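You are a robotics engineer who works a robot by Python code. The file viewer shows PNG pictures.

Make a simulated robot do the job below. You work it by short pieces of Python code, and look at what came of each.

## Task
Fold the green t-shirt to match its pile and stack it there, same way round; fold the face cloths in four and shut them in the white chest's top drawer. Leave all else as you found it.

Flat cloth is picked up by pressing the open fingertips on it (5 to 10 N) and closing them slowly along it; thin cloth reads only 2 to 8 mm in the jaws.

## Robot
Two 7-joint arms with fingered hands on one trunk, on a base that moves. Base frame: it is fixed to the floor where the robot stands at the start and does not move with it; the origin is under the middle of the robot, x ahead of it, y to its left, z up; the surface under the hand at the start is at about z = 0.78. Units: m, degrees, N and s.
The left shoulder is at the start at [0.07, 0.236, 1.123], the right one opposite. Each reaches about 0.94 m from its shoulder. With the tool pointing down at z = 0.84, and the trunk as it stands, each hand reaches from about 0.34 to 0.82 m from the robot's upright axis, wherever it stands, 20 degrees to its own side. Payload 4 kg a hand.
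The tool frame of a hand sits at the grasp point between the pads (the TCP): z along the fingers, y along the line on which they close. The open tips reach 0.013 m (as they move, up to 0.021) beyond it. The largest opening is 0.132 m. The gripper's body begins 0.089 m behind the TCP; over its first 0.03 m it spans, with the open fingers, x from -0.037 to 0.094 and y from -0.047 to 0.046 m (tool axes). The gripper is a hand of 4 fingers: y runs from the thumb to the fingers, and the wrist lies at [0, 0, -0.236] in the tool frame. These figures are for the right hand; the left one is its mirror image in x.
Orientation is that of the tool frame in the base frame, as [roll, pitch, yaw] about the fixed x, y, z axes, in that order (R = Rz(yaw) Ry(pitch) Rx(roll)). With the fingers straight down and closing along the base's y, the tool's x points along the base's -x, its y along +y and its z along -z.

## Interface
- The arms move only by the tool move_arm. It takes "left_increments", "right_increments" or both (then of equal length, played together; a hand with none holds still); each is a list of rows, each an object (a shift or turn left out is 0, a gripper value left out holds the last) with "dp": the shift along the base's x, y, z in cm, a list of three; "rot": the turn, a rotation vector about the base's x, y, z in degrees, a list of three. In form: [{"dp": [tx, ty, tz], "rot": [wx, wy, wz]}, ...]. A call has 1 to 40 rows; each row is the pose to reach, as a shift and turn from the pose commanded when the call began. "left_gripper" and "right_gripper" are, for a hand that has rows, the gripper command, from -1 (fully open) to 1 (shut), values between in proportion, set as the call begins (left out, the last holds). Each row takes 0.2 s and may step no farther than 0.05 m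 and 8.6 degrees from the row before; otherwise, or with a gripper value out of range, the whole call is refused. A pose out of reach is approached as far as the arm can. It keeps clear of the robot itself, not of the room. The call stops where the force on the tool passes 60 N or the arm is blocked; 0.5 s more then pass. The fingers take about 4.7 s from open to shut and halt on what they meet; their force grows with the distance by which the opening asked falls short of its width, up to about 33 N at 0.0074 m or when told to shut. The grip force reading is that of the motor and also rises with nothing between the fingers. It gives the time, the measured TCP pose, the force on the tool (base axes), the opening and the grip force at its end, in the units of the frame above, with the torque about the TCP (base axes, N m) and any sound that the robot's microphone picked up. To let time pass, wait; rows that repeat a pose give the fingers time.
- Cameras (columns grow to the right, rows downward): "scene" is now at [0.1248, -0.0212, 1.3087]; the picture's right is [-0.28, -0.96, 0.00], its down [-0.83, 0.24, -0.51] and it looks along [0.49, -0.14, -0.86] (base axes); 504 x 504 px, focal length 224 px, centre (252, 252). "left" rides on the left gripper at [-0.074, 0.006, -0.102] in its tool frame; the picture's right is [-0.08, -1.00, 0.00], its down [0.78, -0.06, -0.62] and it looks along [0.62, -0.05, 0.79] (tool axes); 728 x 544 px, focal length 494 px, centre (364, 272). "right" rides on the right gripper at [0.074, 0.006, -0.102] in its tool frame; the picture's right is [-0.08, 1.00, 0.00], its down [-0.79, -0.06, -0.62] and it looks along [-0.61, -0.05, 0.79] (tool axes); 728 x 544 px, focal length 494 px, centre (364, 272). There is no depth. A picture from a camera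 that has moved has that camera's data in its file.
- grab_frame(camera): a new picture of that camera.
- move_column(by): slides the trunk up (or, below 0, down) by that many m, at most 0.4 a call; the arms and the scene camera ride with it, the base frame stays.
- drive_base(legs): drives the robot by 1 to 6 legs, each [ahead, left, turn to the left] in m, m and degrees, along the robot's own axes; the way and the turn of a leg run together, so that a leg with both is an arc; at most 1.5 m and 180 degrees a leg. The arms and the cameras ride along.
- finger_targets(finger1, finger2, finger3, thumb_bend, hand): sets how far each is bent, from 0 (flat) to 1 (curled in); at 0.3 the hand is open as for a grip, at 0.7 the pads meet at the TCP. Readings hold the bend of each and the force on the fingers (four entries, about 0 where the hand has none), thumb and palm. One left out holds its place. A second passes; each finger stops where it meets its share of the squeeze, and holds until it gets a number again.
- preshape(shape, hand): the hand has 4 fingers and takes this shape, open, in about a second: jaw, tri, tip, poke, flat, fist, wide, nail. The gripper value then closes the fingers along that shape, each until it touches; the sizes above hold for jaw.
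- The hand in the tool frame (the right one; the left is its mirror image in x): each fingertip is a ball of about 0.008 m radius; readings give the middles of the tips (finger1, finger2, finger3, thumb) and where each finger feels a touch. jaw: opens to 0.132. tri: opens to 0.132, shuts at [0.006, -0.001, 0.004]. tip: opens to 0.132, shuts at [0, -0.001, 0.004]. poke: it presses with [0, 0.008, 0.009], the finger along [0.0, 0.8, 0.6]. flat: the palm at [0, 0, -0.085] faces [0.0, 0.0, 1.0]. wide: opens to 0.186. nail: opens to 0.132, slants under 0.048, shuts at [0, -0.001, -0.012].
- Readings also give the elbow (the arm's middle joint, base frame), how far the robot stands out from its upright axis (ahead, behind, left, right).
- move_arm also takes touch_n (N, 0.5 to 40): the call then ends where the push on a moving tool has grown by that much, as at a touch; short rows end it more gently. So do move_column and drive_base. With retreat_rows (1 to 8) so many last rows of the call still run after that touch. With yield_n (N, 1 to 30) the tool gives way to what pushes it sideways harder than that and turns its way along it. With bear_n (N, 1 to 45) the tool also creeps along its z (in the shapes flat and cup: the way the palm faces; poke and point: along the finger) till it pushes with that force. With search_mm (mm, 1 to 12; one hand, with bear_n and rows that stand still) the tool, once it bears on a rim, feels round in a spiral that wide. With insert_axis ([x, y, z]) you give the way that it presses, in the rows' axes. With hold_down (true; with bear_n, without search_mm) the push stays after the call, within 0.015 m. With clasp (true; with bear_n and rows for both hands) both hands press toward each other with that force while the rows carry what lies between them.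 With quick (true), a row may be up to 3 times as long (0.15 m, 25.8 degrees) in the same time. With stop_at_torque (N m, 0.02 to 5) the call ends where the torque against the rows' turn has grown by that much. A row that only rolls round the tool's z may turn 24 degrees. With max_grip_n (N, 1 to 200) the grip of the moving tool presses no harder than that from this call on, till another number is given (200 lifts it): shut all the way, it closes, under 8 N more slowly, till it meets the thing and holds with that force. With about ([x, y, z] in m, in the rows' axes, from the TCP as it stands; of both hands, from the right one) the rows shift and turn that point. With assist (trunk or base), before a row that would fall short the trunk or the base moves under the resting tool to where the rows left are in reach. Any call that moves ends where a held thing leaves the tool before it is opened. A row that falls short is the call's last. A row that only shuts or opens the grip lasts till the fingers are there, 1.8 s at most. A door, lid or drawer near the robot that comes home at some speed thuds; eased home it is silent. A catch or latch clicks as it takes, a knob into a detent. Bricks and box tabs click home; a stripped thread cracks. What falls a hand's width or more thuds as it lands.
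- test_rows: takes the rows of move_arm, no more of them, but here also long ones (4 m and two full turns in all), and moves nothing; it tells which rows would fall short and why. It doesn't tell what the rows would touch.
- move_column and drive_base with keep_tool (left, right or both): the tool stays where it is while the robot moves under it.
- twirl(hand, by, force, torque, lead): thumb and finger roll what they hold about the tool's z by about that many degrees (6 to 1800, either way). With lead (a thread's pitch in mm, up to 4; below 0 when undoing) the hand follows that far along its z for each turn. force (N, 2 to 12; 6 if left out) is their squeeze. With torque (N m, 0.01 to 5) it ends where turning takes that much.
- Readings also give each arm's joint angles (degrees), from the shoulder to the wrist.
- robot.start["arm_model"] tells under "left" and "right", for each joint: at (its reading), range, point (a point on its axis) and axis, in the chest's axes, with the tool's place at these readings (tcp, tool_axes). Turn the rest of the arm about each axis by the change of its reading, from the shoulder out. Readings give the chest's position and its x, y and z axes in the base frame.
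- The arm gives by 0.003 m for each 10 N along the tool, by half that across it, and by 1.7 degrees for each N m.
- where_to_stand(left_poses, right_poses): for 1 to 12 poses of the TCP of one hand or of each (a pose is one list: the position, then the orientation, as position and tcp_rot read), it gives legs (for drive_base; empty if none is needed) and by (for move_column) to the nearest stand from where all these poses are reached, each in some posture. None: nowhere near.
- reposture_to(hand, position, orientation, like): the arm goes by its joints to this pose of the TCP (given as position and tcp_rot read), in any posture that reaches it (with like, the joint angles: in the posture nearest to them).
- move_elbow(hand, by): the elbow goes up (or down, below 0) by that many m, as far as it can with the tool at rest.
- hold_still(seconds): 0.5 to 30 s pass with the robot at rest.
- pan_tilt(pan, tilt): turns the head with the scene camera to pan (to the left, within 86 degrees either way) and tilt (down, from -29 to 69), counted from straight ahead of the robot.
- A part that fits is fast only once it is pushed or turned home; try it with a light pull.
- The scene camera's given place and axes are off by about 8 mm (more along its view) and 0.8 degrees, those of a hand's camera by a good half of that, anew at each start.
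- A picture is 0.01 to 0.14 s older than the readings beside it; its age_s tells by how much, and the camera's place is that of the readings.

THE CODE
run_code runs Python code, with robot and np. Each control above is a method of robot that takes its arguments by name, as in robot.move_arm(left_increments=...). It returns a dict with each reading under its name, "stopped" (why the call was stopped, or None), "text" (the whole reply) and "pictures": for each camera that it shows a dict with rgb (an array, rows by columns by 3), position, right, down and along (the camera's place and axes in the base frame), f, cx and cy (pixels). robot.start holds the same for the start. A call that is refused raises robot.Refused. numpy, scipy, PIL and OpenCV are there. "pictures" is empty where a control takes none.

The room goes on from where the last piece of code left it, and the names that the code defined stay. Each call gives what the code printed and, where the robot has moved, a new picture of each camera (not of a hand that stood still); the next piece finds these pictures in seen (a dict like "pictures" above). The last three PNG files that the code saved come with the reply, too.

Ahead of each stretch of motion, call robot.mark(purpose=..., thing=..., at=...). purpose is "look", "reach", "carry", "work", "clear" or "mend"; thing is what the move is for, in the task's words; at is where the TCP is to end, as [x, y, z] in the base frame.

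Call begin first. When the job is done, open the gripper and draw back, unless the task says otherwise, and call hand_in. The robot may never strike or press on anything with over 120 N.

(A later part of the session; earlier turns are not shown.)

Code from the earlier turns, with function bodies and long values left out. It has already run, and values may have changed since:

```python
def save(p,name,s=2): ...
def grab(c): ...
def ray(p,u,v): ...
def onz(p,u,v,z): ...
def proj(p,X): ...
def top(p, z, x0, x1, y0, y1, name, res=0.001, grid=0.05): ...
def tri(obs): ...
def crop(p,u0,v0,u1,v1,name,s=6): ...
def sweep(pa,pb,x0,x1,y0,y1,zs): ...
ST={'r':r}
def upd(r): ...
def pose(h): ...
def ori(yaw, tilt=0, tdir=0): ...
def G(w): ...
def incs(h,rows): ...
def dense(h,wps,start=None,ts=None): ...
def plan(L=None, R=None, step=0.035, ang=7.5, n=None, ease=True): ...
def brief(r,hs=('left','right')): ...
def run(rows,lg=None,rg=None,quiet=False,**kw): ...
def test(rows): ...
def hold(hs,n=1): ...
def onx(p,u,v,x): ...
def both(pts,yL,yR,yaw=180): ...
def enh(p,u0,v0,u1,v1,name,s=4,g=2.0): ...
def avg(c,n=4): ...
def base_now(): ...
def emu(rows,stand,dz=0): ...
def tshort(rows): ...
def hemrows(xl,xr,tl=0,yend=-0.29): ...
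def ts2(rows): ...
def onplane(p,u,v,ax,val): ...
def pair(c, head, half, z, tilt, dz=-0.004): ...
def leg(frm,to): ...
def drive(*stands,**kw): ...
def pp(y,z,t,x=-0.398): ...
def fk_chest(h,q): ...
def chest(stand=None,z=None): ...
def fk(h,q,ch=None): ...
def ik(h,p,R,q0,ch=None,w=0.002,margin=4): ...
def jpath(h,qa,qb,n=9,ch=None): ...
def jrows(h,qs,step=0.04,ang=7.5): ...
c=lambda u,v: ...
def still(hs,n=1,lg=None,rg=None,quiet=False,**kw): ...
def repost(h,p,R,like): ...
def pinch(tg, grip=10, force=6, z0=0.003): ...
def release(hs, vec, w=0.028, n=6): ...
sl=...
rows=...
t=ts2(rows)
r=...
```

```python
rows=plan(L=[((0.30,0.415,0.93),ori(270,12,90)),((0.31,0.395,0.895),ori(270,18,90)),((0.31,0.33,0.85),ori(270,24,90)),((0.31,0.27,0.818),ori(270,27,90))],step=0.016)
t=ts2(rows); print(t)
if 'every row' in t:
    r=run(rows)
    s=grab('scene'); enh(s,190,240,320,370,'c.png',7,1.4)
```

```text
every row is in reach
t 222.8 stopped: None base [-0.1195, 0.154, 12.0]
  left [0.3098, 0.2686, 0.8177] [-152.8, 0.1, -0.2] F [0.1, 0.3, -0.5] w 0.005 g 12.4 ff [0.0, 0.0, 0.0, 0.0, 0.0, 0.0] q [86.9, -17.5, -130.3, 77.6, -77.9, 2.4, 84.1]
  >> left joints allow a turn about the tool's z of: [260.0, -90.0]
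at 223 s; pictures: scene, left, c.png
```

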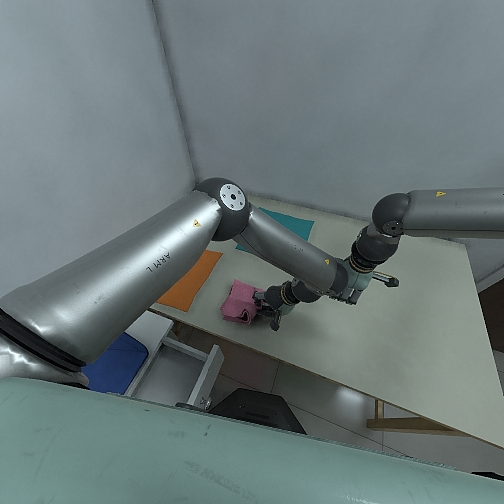

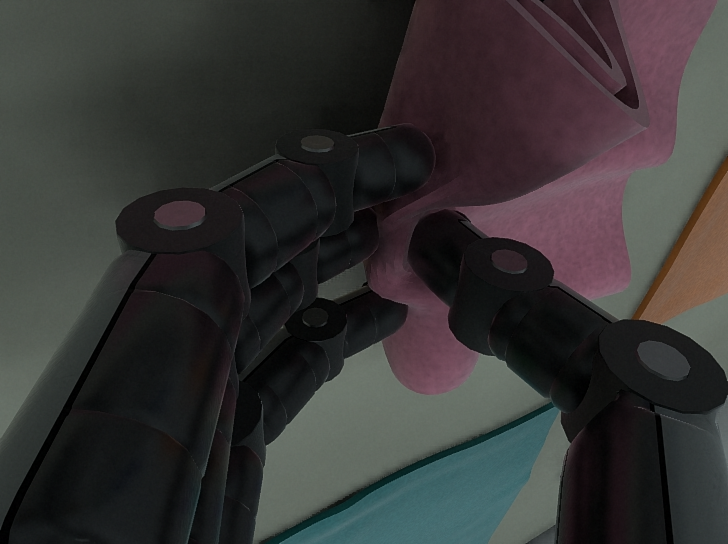

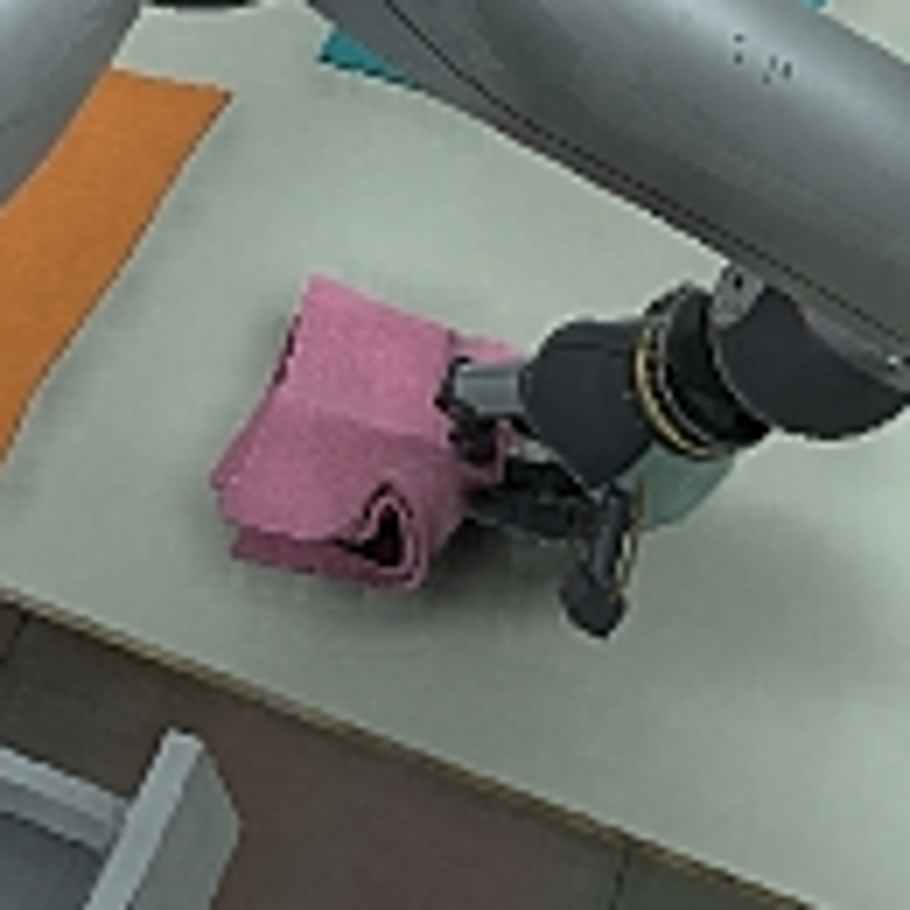

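```python
r=release(('left',),(0,-0.004,0.004),w=0.04,n=8)
rows=plan(L=[((0.31,0.255,0.85),ori(270,22,90)),((0.315,0.26,0.89),ori(270,8,90))],step=0.025)
t=ts2(rows); print(t)
r=run(rows)
s=avg('scene'); enh(s,190,240,320,370,'c.png',7,1.4); top(s,0.795,0.15,0.55,0.12,0.55,'t1.png',res=0.0005,grid=0.02)
```

```text
t 225.4 stopped: None base [-0.1195, 0.154, 12.0]
  left [0.3102, 0.2657, 0.8219] [-152.9, 0.1, -0.3] F [0.4, 0.1, -0.4] w 0.0399 g 0.1 ff [0.0, 0.1, 0.0, 0.0, 0.0, 0.1] q [87.3, -17.6, -129.7, 77.7, -78.3, 2.7, 84.2]
  >> left joints allow a turn about the tool's z of: [260.0, -90.0]
every row is in reach
t 226.9 stopped: None base [-0.1195, 0.154, 12.0]
  left [0.3146, 0.2585, 0.8907] [-172.2, 0.3, 0.2] F [0.4, 0.2, -0.4] w 0.0399 g 0.1 ff [0.0, 0.0, 0.0, 0.0, 0.0, 0.1] q [97.1, 2.2, -118.5, 98.4, -68.9, 2.3, 83.3]
  >> left joints allow a turn about the tool's z of: [270.0, -90.0]
at 227 s; pictures: scene, left, c.png, t1.png
```

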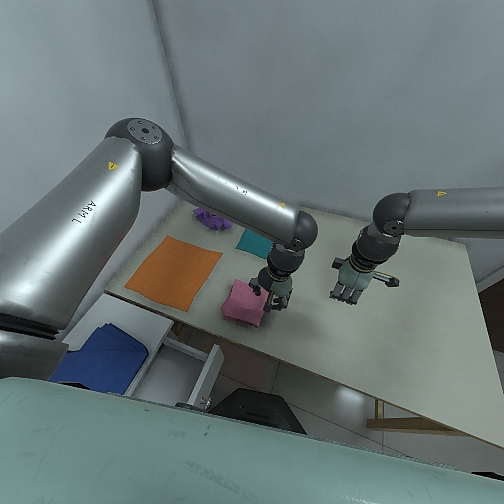

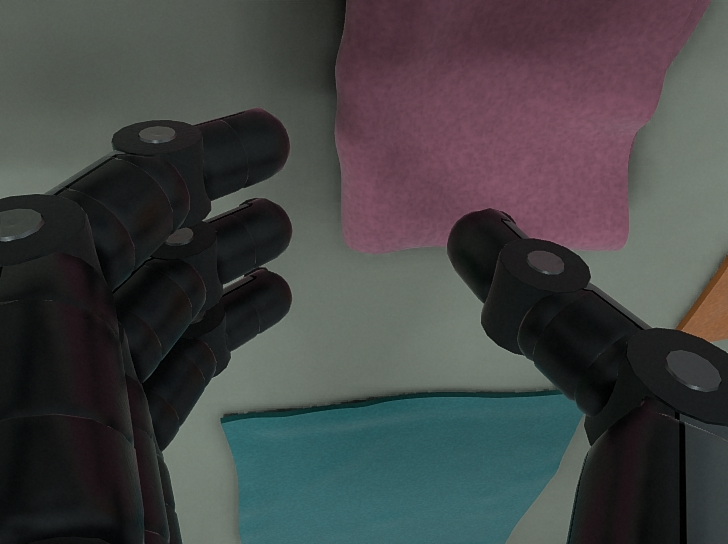

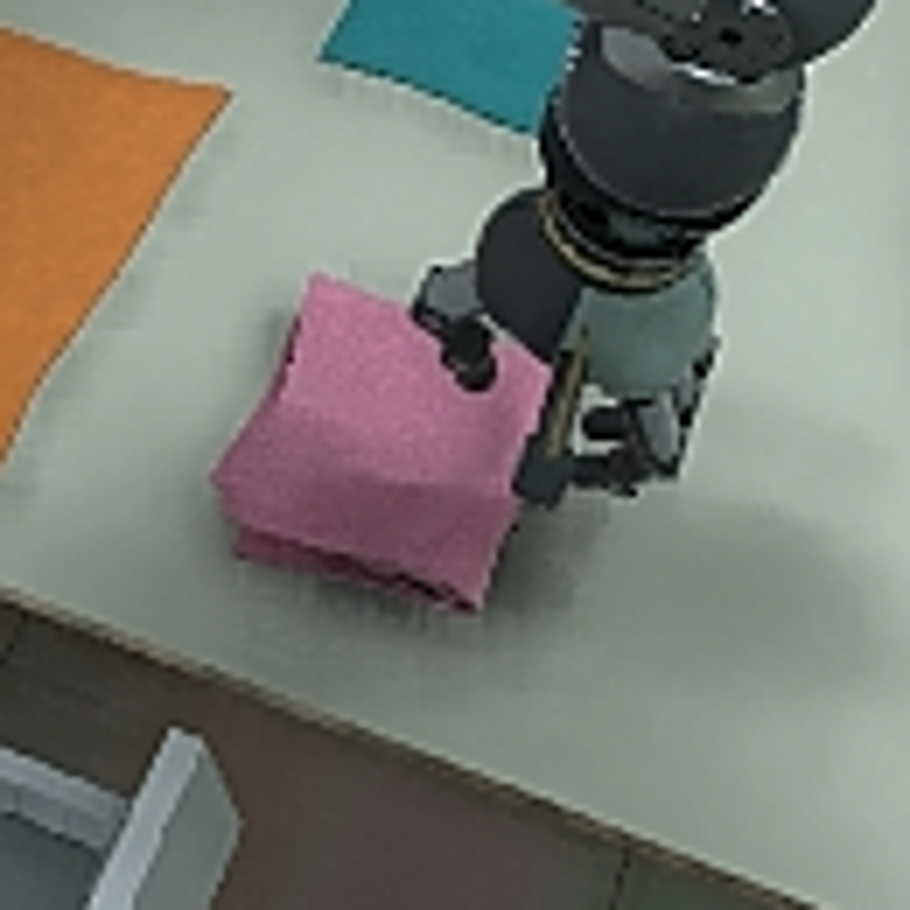

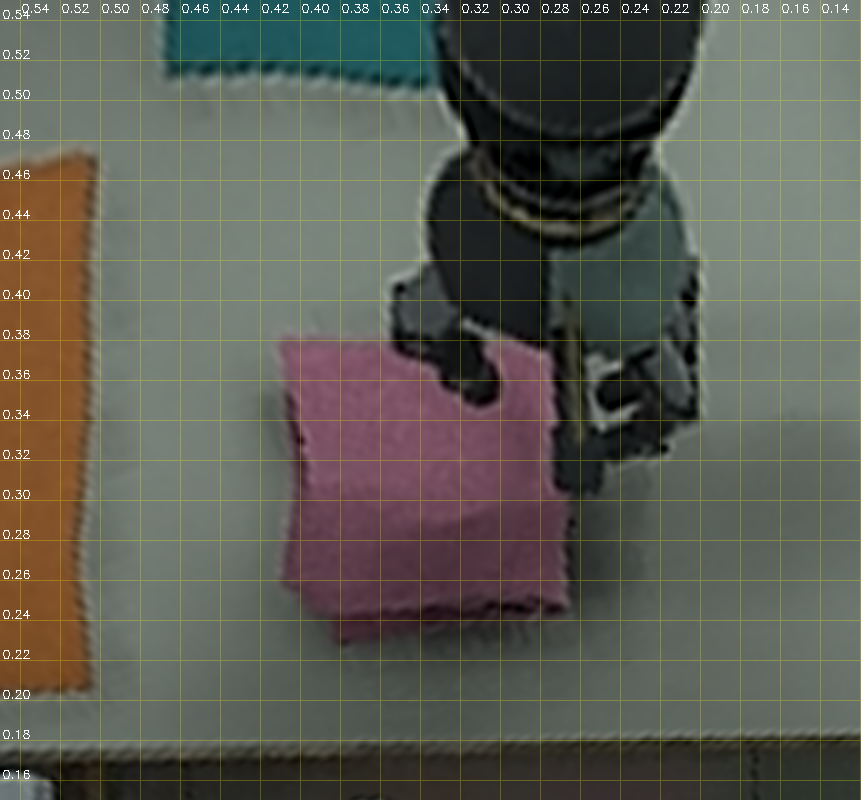

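```python
sl=seen['left']
print([onz(sl,u,v,0.793).round(3).tolist() for u,v in ((345,5),(336,100),(342,200),(350,250),(628,245))])
def drawer_path(xf,zf=0.68,y=0.468):
    return [((xf-0.135,y,0.86),ori(360,15,180)),((xf-0.13,y,zf+0.075),ori(360,18,180)),((xf-0.085,y,zf+0.035),ori(360,20,180)),((xf,y,zf),ori(360,20,180))]
W=[((0.31,0.283,0.81),ori(270,12,90)),((0.30,0.32,0.96),ori(280,15,100)),((0.12,0.43,0.96),ori(325,15,145))]+drawer_path(0.03)
print(tshort({'left':W}))
q=ST['r']['left_joint angles']
for p,o in W:
    q,e,ea=ik('left',np.array(p),o,q); print(q.round(0),round(e,3),fk('left',q)[2][3].round(2))
```

```text
[[0.275, 0.261, 0.793], [0.309, 0.26, 0.793], [0.355, 0.265, 0.793], [0.383, 0.27, 0.793], [0.382, 0.422, 0.793]]
left hand would fall short: row 4, 5 (row 4: joint 4, 5 at its end (1 is at the shoulder); short by 0.21 m and 30.0 degrees; another posture of the arm reaches the last pose; with assist the robot looks for a place from which the 
[  89.   -1. -126.   90.  -66.   -3.   80.] 0.0 [0.25 0.44 1.28]
[ 105.    7. -116.  105.  -78.    9.   93.] 0.0 [0.23 0.48 1.39]
[ 107.   37. -121.  140.  -76.    6.  141.] 0.0 [0.14 0.64 1.38]
[ 24.  76. -74. 140. -80. -26. 139.] 0.033 [-0.11  0.73  1.21]
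[ 18.  68. -79. 130. -71. -42. 132.] 0.0 [-0.11  0.71  1.16]
[ 21.  60. -78. 117. -75. -37. 130.] 0.0 [-0.08  0.69  1.13]
[ 28.  50. -76. 102. -78. -32. 125.] 0.0 [-0.03  0.66  1.09]
at 227 s; pictures: scene
```

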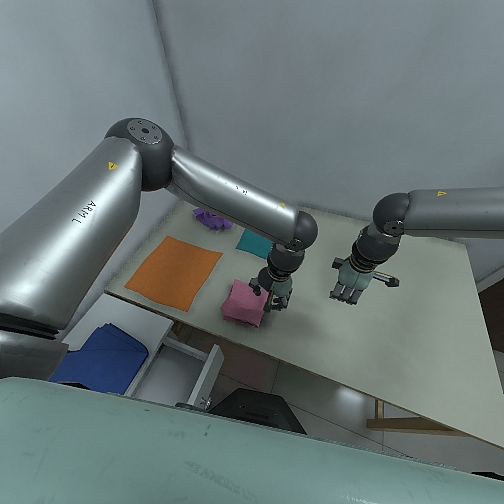

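```python
robot.mark(purpose='reach',thing='face cloths (pink)',at=[0.315,0.277,0.81])
o=ori(270,12,90)
rows=plan(L=[((0.316,0.276,0.835),o),((0.316,0.276,0.809),o)],step=0.022)
r=run(rows,lg=G(0.036),quiet=True)
r=still(('left',),4,bear_n=5)
```

```text
t 229.7 stopped: None base [-0.1195, 0.154, 12.0]
  left [0.316, 0.2776, 0.8026] [-167.9, 0.0, 0.1] F [0.0, -0.7, 1.3] w 0.0356 g 0.0 ff [0.0, 0.0, 0.0, 0.1, 0.0, 0.0] q [88.4, -2.6, -126.8, 88.3, -65.2, -2.9, 79.9]
  >> left joints allow a turn about the tool's z of: [260.0, -100.0]
at 230 s; pictures: scene, left
```

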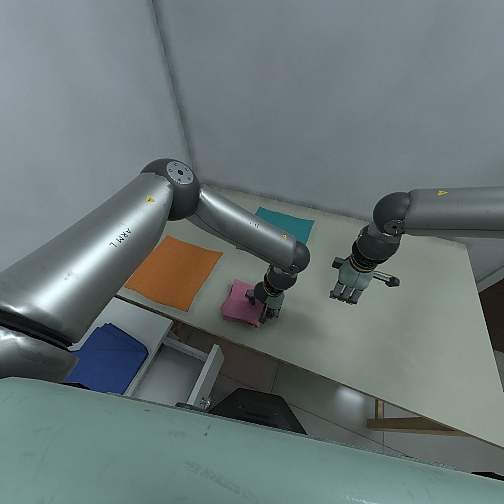

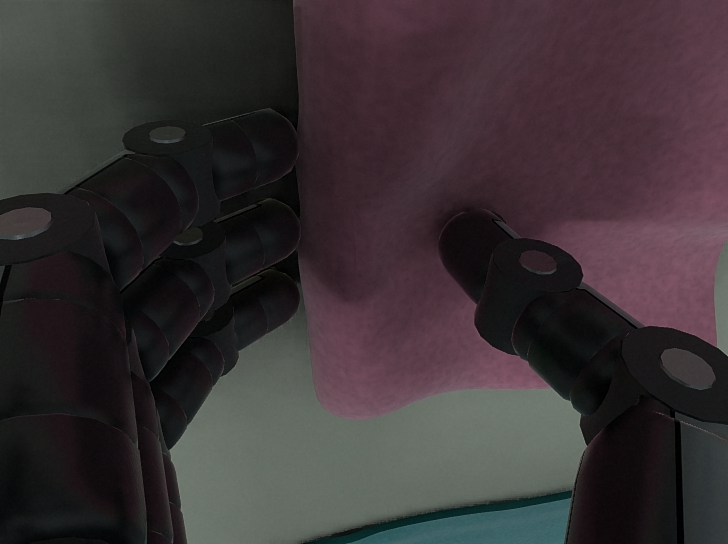

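```python
r=still(('left',),2,bear_n=5)
r=still(('left',),1,lg=1,bear_n=5,max_grip_n=9)
if r['left_grasp_force']<7: r=still(('left',),1,lg=1)
print(r['left_fingertips'])
if r['left_grasp_force']>7:
    robot.mark(purpose='carry',thing='face cloths (pink)',at=[0.03,0.468,0.68])
    rows=plan(L=[((0.316,0.29,0.84),ori(270,18,90)),((0.31,0.36,0.91),ori(272,28,92)),((0.29,0.40,0.97),ori(278,32,98))],step=0.022)
    t=ts2(rows); print(t)
    if 'every row' in t:
        r=run(rows)
        s=grab('scene'); enh(s,170,210,300,350,'c.png',7,1.4)
```

```text
t 230.4 stopped: None base [-0.1194, 0.154, 12.0]
  left [0.3159, 0.2779, 0.8018] [-167.9, -0.1, 0.0] F [0.6, -1.2, 3.3] w 0.0356 g 0.0 ff [0.4, 0.2, 0.7, 0.0, 0.1, 0.0] q [88.4, -2.5, -126.8, 88.4, -65.1, -3.1, 79.9]
  >> left joints allow a turn about the tool's z of: [260.0, -100.0]
t 233.3 stopped: None base [-0.1195, 0.1541, 12.0]
  left [0.3158, 0.2794, 0.8008] [-167.7, 0.0, 0.0] F [-0.1, -0.2, 4.7] w 0.0102 g 9.2 ff [0.0, 0.1, 0.1, 0.0, 0.0, 0.0] q [88.2, -2.6, -126.9, 88.0, -65.2, -3.1, 79.7]
  >> left joints allow a turn about the tool's z of: [260.0, -100.0]
[[-0.0233, 0.001, 0.0037], [-0.0004, 0.0029, 0.0062], [0.0232, 0.0001, 0.0036], [0.0004, -0.0252, 0.0029]]
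every row is in reach
t 236.2 stopped: None base [-0.1195, 0.154, 12.0]
  left [0.2903, 0.3993, 0.9684] [-148.2, 0.0, 8.1] F [-0.1, 0.1, -0.8] w 0.0092 g 8.9 ff [0.0, 0.0, 0.0, 0.0, 0.0, 0.0] q [114.7, -2.6, -133.2, 107.1, -74.1, 16.2, 93.5]
  >> left joints allow a turn about the tool's z of: [270.0, -80.0]
at 236 s; pictures: scene, left, c.png
```

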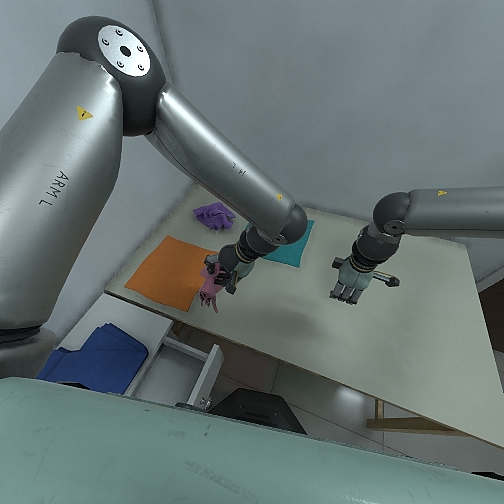

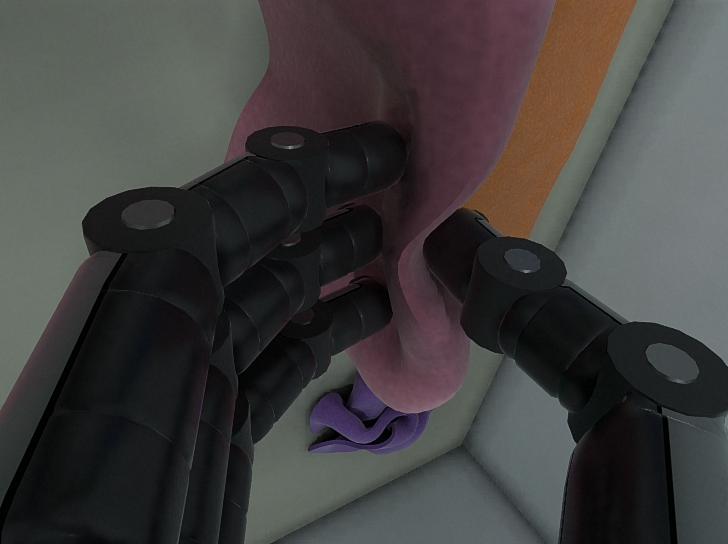

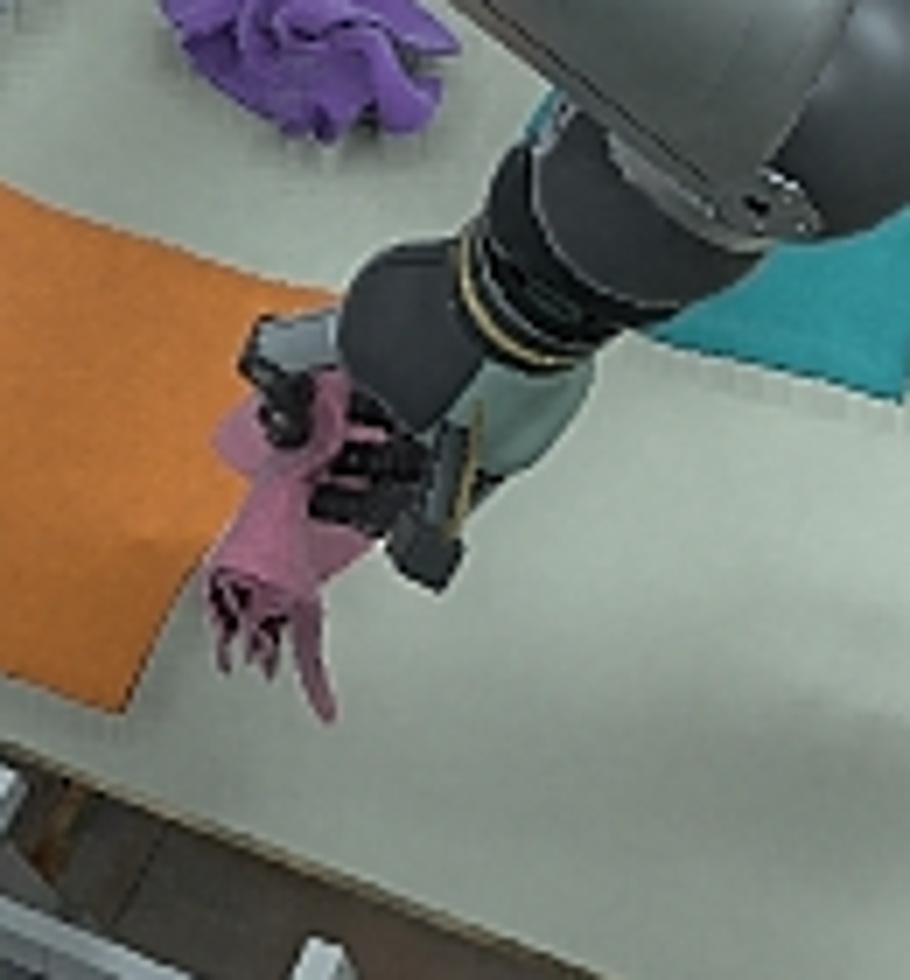

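```python
r=drive((-0.17,0.0,68))
s=avg('scene'); enh(s,130,200,380,420,'c.png',4,1.3); top(s,0.752,-0.55,0.25,0.3,0.7,'t0.png',res=0.0007)
```

```text
legs [[-0.143, -0.089, 56.0]]
t 240.6 stopped: None base [-0.1724, -0.0052, 67.3]
  left [-0.1449, 0.4773, 0.9677] [-148.2, 0.1, 63.7] F [0.2, 0.2, -0.6] w 0.0086 g 9.3 ff [0.0, 0.1, 0.0, 0.1, 0.1, 0.1] q [114.6, -2.7, -133.3, 107.0, -74.1, 16.3, 93.4]
  right [0.198, 0.3756, 0.9193] [-175.3, -0.1, -34.4] F [0.5, 0.3, -0.1] w 0.0284 g 0.0 ff [0.0, 0.0, 0.0, 0.1, 0.0, 0.1] q [105.4, 35.6, -125.6, 112.5, -60.7, -3.1, -4.8]
at 241 s; pictures: scene, right, left, c.png, t0.png
```

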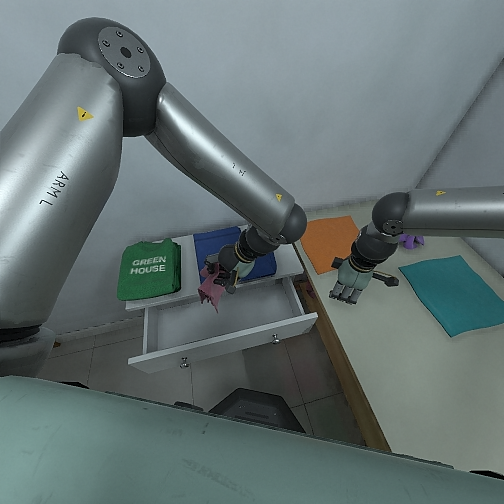

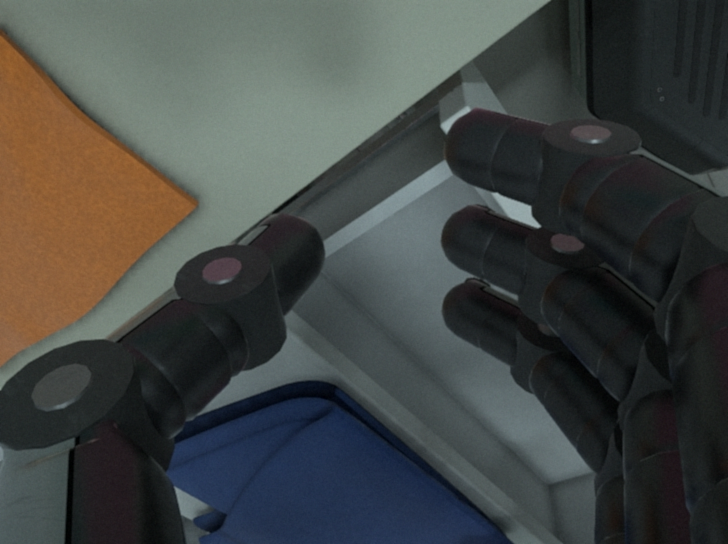

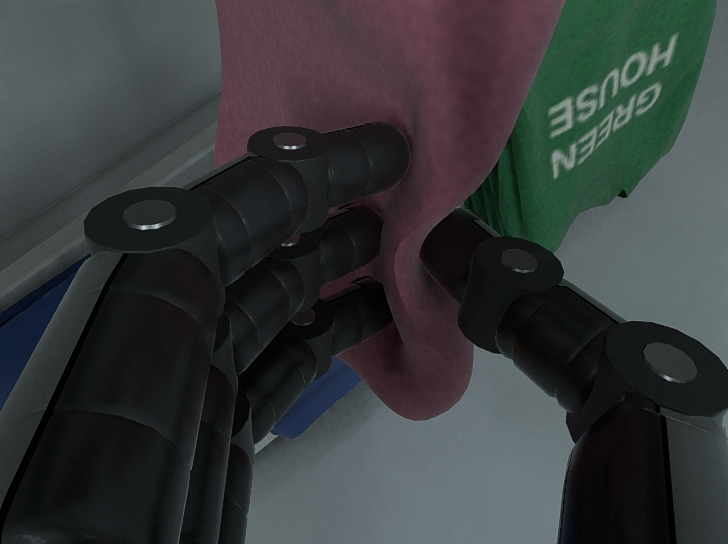

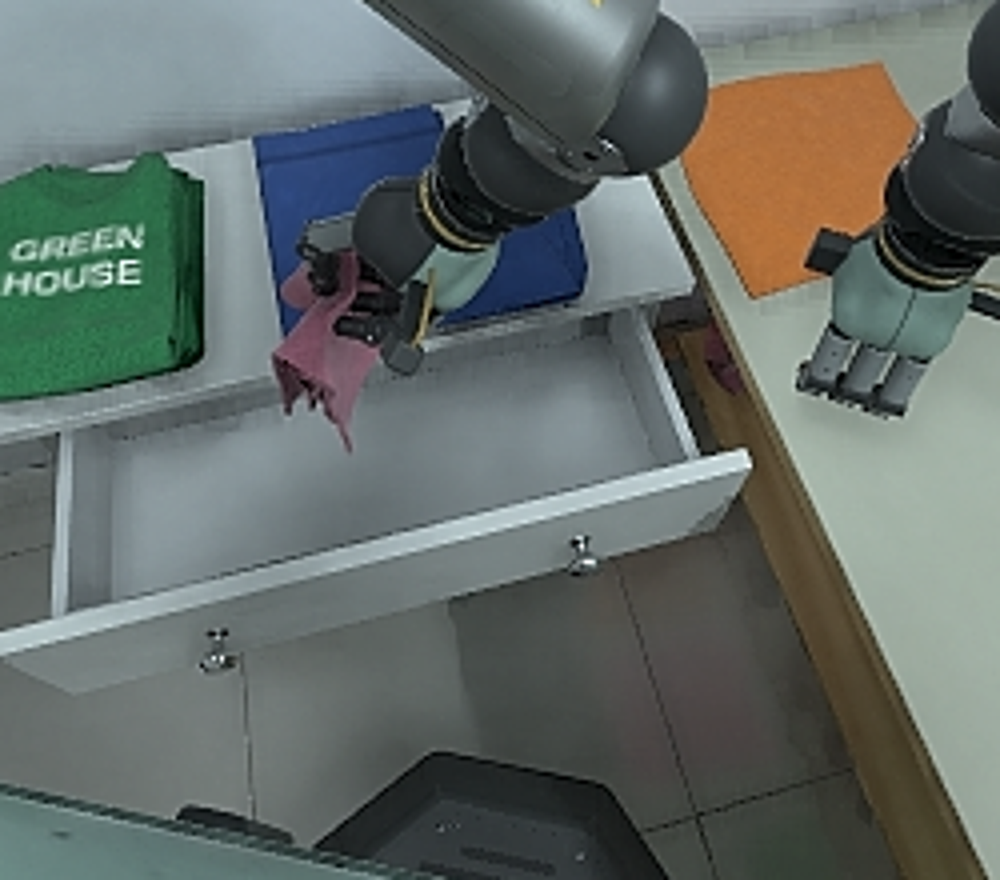

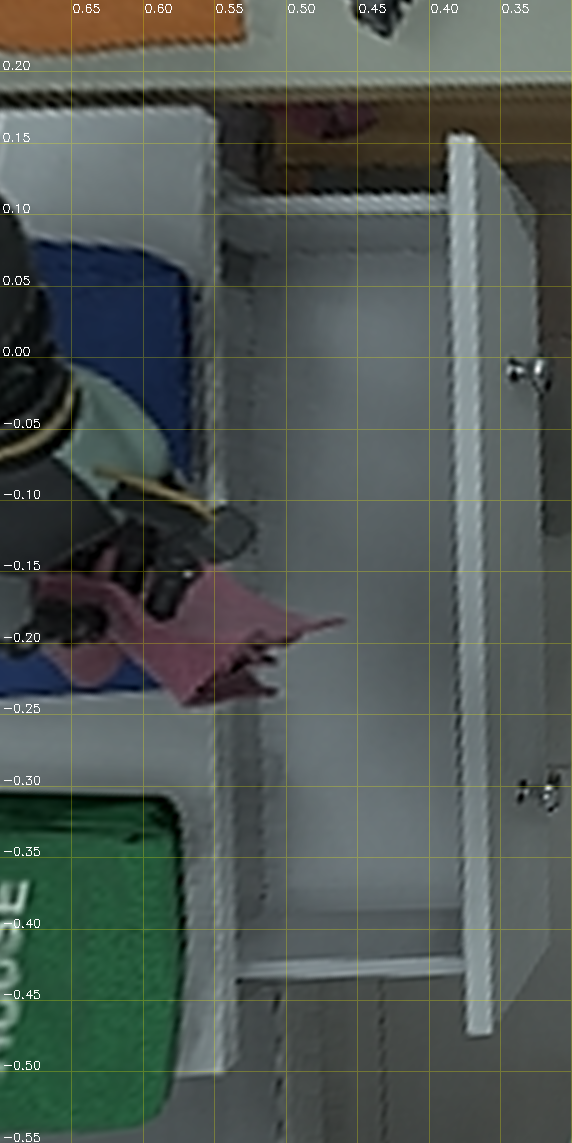

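```python
oD=lambda t:ori(360,t,180)
WL=[((-0.125,0.464,0.90),oD(28)),((-0.115,0.464,0.80),oD(28)),((-0.105,0.465,0.745),oD(28)),((-0.055,0.468,0.715),oD(28)),((0.0,0.472,0.695),oD(26))]
oR=pose('right')[1]
WR=[((0.27,0.33,0.935),oR),((0.33,0.29,0.945),oR)]+[((0.34+0.002*i,0.285,0.945),oR) for i in range(3)]
rows=plan(L=WL,R=WR,step=0.02,ang=6); t=ts2(rows); print(len(rows['left']),t)
if 'every row' in t:
    r=run(rows)
    s=avg('scene'); enh(s,170,220,340,370,'c.png',6,1.4)
```

```text
20 left hand would fall short: row 17, 18, 19, 20 (row 17: joint 2 at its end (1 is at the shoulder); short by 0.022 m and 1.0 degrees
at 242 s; pictures: scene
```

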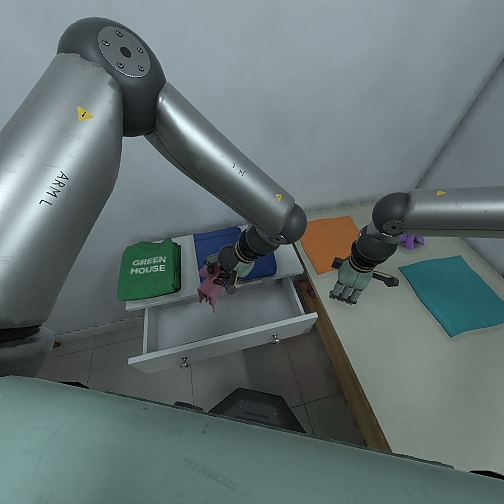

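```python
WL=[((-0.26,0.462,0.92),oD(28)),((-0.365,0.460,0.83),oD(28)),((-0.375,0.460,0.755),oD(28)),((-0.335,0.463,0.72),oD(28)),((-0.28,0.466,0.70),oD(26))]
rows=plan(L=WL,step=0.022,ang=6); t=ts2({'left':rows['left']+[((-0.25,0.468,0.68),oD(24))]}); print(len(rows['left']),t)
if 'every row' in t:
    r=run(rows); print(r['left_elbow'])
    s=avg('scene'); enh(s,110,240,280,390,'c.png',6,1.4)
```

```text
23 every row is in reach
t 247.4 stopped: None base [-0.1724, -0.0053, 67.3]
  left [-0.2814, 0.4655, 0.6998] [-154.0, -0.3, 89.9] F [0.1, 0.0, -0.6] w 0.0063 g 8.8 ff [0.0, 0.1, 0.1, 0.0, 0.1, 0.0] q [71.9, 21.1, -128.3, 83.8, -70.4, -13.4, 92.1]
  >> left joints allow a turn about the tool's z of: [270.0, -80.0]
[-0.3401, 0.478, 1.187]
at 247 s; pictures: scene, left, c.png
```

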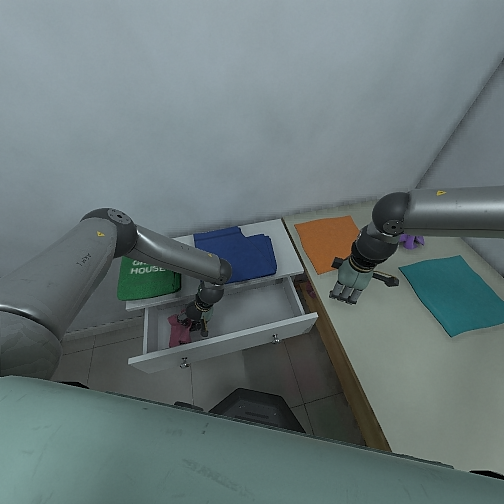

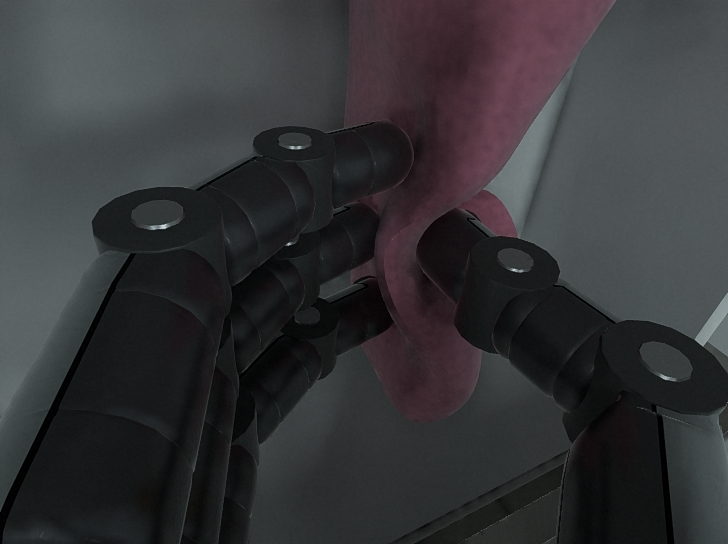

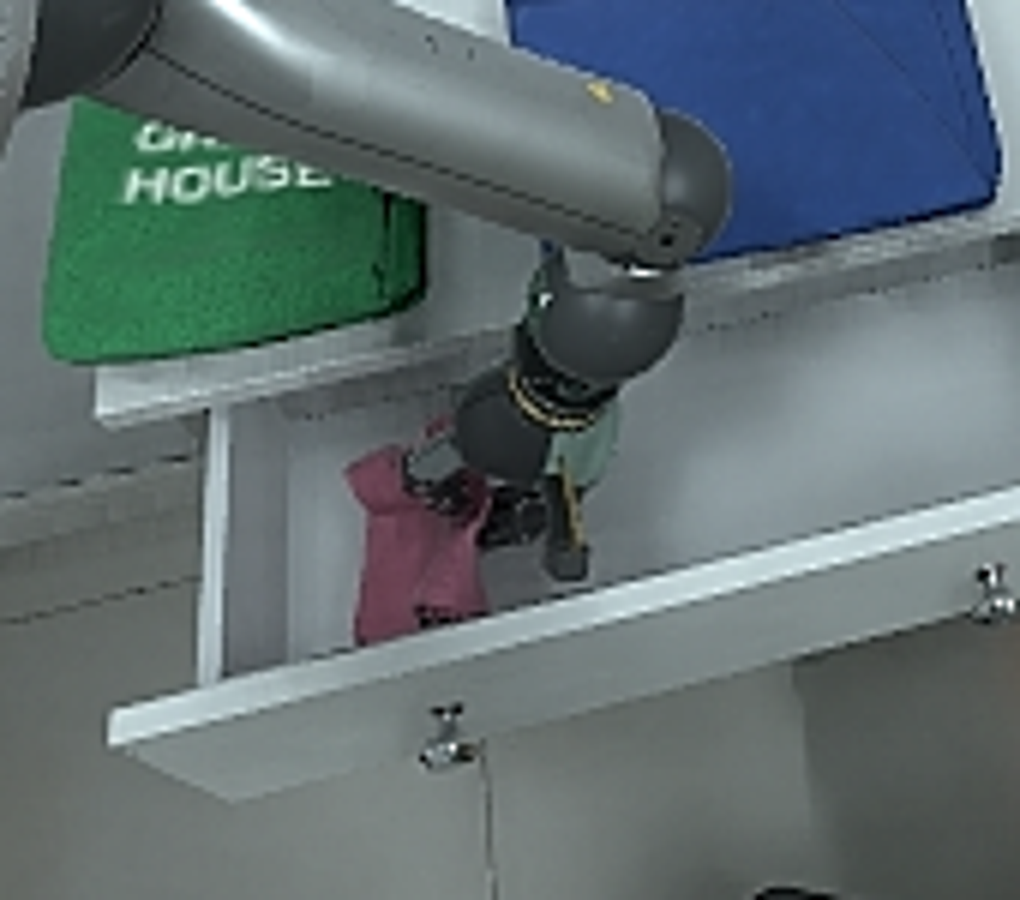

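```python
c=lambda u,v:(110+u/6,240+v/6)
p,R=pose('left'); print('cam told',(p+R.apply([-0.074,0.006,-0.102])).round(3))
for z in (0.775,0.79): print('cam end',onz(s,*c(567,580),z).round(3))
print('rim inner',onz(s,*c(560,596),0.752).round(3),'top edge',onz(s,*c(440,335),0.767).round(3),'cloth end',onz(s,*c(346,468),0.625).round(3),onz(s,*c(357,630),0.625).round(3))
```

```text
cam told [-0.231  0.391  0.788]
cam end [-0.234  0.38   0.775]
cam end [-0.232  0.374  0.79 ]
rim inner [-0.242  0.38   0.752] top edge [-0.297  0.545  0.767] cloth end [-0.394  0.538  0.625] [-0.386  0.429  0.625]
at 247 s; pictures: none, as the robot has not moved
```

```python
rows=plan(L=[((-0.268,0.482,0.685),oD(26)),((-0.252,0.483,0.657),oD(26))],step=0.008)
r=run(rows,touch_n=3)
if not r['stopped']:
    robot.mark(purpose='clear',thing='face cloths (pink)',at=[-0.2,0.47,0.85])
    r=release(('left',),(0.012,0,0.0),w=0.036,n=7)
    rows=plan(L=[((-0.215,0.483,0.672),oD(26)),((-0.195,0.480,0.72),oD(22)),((-0.17,0.468,0.80),oD(12))],step=0.025)
    r=run(rows)
    s=avg('scene'); enh(s,110,240,280,390,'c.png',6,1.4); top(s,0.63,-0.5,0.15,0.35,0.65,'t0.png',res=0.0006)
```

```text
t 250.8 stopped: None base [-0.1724, -0.0053, 67.3]
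  left [-0.2514, 0.4829, 0.657] [-154.0, 0.3, 89.9] F [0.0, 0.1, -0.4] w 0.0063 g 9.2 ff [0.0, 0.0, 0.0, 0.0, 0.0, 0.0] q [65.4, 14.0, -126.3, 66.4, -68.7, -10.6, 83.9]
  >> left joints allow a turn about the tool's z of: [260.0, -100.0]
t 252.7 stopped: None base [-0.1724, -0.0053, 67.3]
  left [-0.2398, 0.4829, 0.6572] [-153.9, 0.3, 89.9] F [-0.4, -0.1, -0.6] w 0.035 g 0.1 ff [0.1, 0.1, 0.0, 0.0, 0.0, 0.1] q [65.1, 12.3, -125.8, 64.5, -69.4, -9.9, 83.7]
  >> left joints allow a turn about the tool's z of: [260.0, -100.0]
t 254.9 stopped: None base [-0.1724, -0.0053, 67.3]
  left [-0.1702, 0.4682, 0.8002] [-167.9, 0.1, 90.3] F [-0.3, 0.0, -0.3] w 0.035 g 0.1 ff [0.1, 0.0, 0.0, 0.1, 0.0, 0.0] q [82.5, 23.8, -118.0, 97.8, -72.2, -9.5, 97.8]
  >> left joints allow a turn about the tool's z of: [280.0, -80.0]
at 255 s; pictures: scene, left, c.png, t0.png
```

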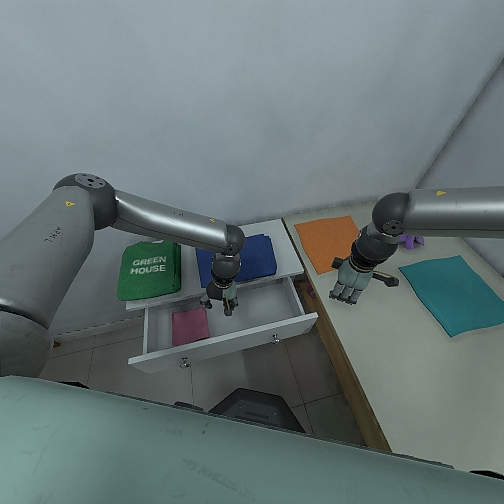

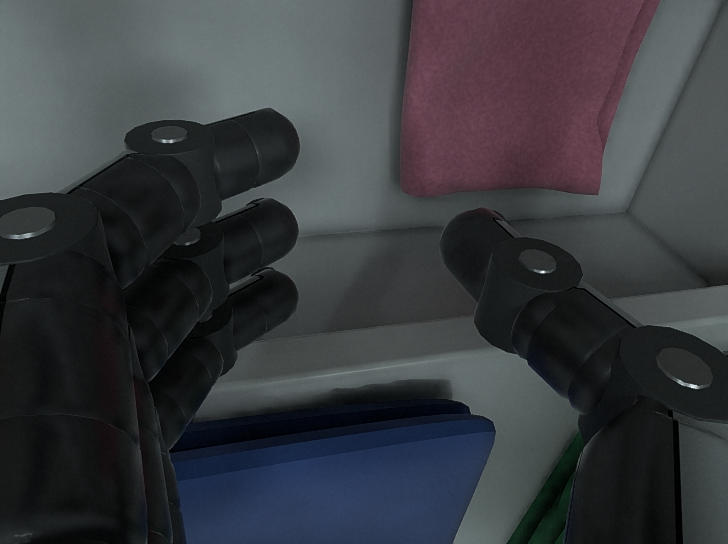

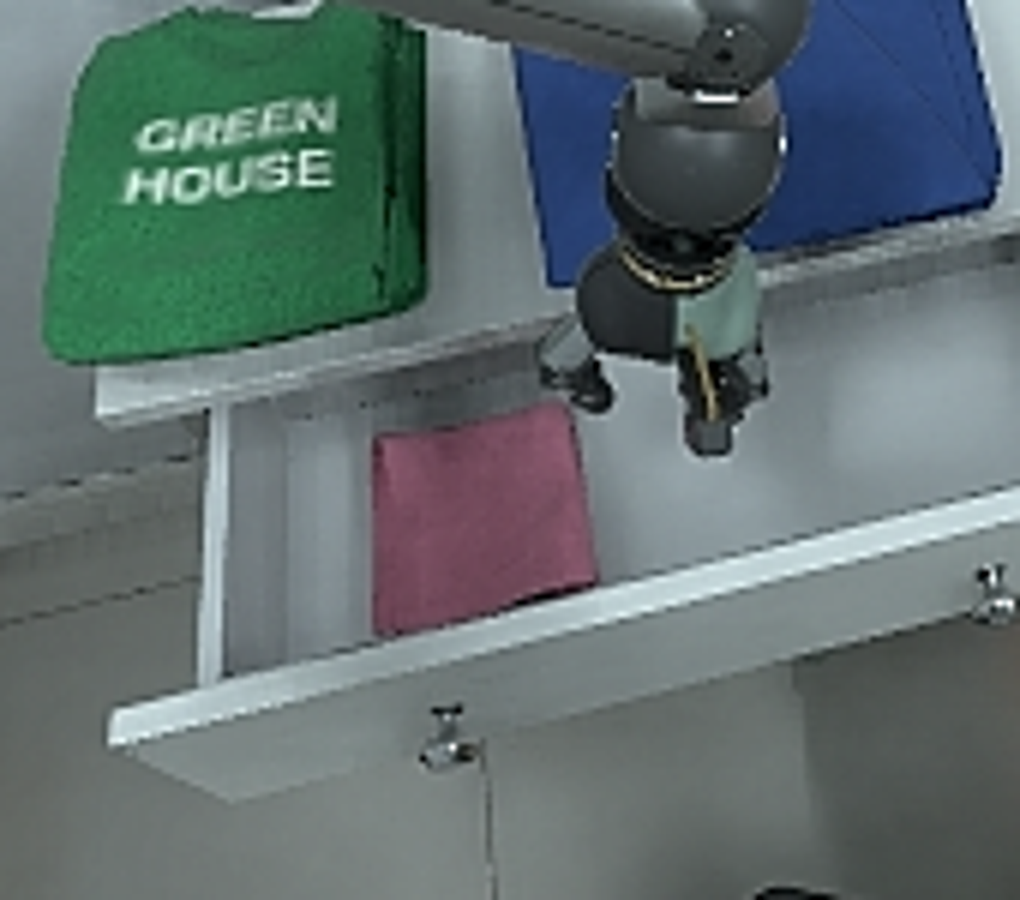

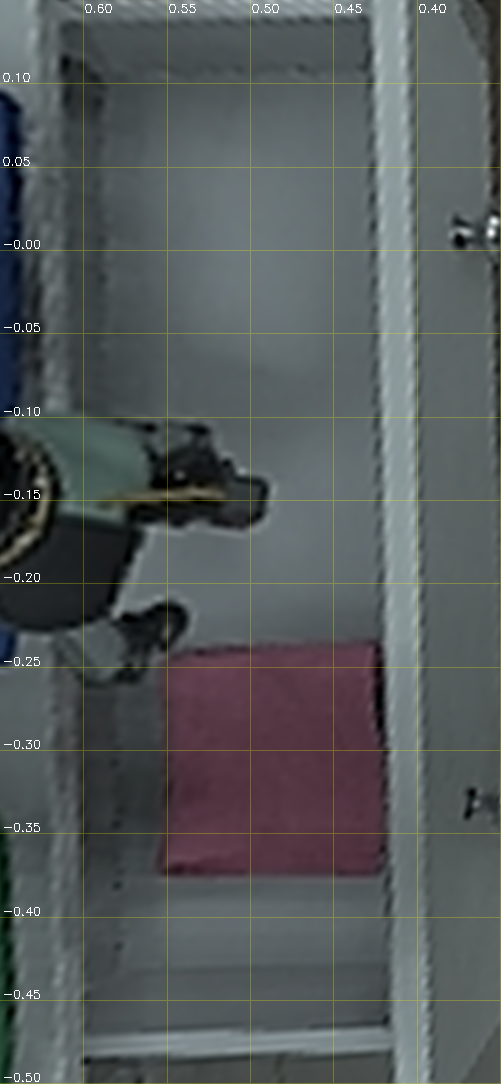

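```python
def rel2now(stand,p,R):
    v=emu({'x':[(p,R)]},stand)['x'][0]; return v
def orange_rows():
    pts=[(0.53,0.90,0),(0.53,0.80,0),(0.40,0.85,8),(0.31,0.88,15),(0.40,0.895,15),(0.47,0.86,12),(0.50,0.81,10),(0.5,0.88,5)]
    L=[((0.232,y,z),ori(270,t,270)) for y,z,t in pts]; R_=[((0.458,y,z),ori(270,t,270)) for y,z,t in pts]
    L+=[((0.12,0.60,0.95),ori(320))]*4
    R_+=[((0.465,0.45,0.87),ori(180)),((0.465,0.45,0.80),ori(180)),((0.35,0.45,0.89),ori(180,10,0)),((0.235,0.45,0.815),ori(180,18,0))]
    L+=[((0.2,0.5,0.93),ori(340)),((0.335,0.45,0.81),ori(360,12,180))]; R_+=[((0.35,0.25,0.92),ori(180)),((0.45,0.15,0.92),ori(180))]
    return {'left':L,'right':R_}
for S in ((-0.04,0.12,45),(-0.03,0.14,50),(-0.02,0.12,55),(-0.02,0.17,45)):
    print(S,ts2(emu(orange_rows(),S)))
```

```text
(-0.04, 0.12, 45) every row is in reach
(-0.03, 0.14, 50) every row is in reach
(-0.02, 0.12, 55) left hand would fall short: row 14 (row 14: the arm would meet the robot's body; short by 0.004 m and 1.0 degrees; no clear posture reaches the last pose from here; it does with the base -0.071 m ahead and -0.071 to the left; it d
(-0.02, 0.17, 45) every row is in reach
at 255 s; pictures: scene
```

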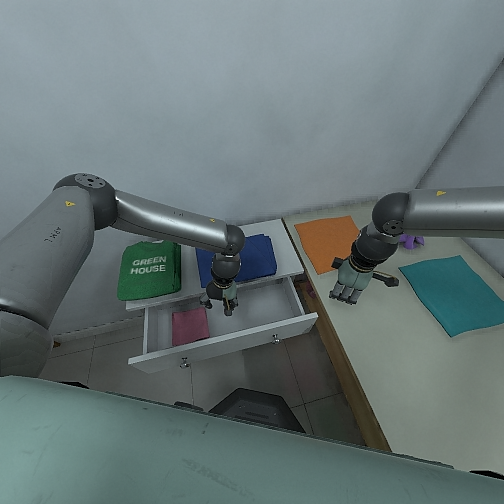

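```python
robot.mark(purpose='reach',thing='face cloths (orange)',at=[0.232,0.53,0.80])
S2=(-0.04,0.13,46)
a=rel2now(S2,(0.232,0.525,0.885),ori(270)); b=rel2now(S2,(0.455,0.525,0.885),ori(270))
print(a[0].round(3),b[0].round(3))
rows=plan(L=[(((pose('left')[0]+a[0])/2*[1,1,0]+[0,-0.01,0.87]),ori(325,5,180)),a],R=[((pose('right')[0]+b[0])/2,ori(263)),b],step=0.035)
t=ts2(rows); print(t)
if 'every row' in t:
    r=run(rows,lg=G(0.03),rg=G(0.03),quiet=True)
    r=drive(S2)
    s=avg('scene'); top(s,0.785,0.15,0.85,0.15,0.85,'t2.png',res=0.0007)
    sl,sr=grab('left'),grab('right')
    top(sl,0.787,0.15,0.40,0.42,0.67,'t0.png',res=0.0004,grid=0.02); top(sr,0.782,0.30,0.55,0.42,0.67,'t1.png',res=0.0004,grid=0.02)
```

```text
[-0.062  0.462  0.885] [0.145 0.543 0.885]
every row is in reach
legs [[0.187, -0.036, -21.3]]
t 260.5 stopped: None base [-0.0409, 0.1319, 46.0]
  left [0.229, 0.5249, 0.8851] [179.6, -0.2, 0.2] F [-0.1, 0.4, -0.2] w 0.0294 g 0.1 ff [0.1, 0.0, 0.1, 0.0, 0.0, 0.0] q [94.1, 19.7, -115.8, 103.1, -64.9, -1.6, 36.1]
  right [0.4526, 0.5251, 0.8845] [179.9, 0.0, 0.2] F [0.1, 0.2, -0.5] w 0.0304 g 0.1 ff [0.1, 0.0, 0.0, 0.1, 0.0, 0.0] q [96.0, 6.3, -127.4, 65.6, -57.9, 19.7, -70.9]
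at 261 s; pictures: scene, right, left, t2.png, t0.png, t1.png
```

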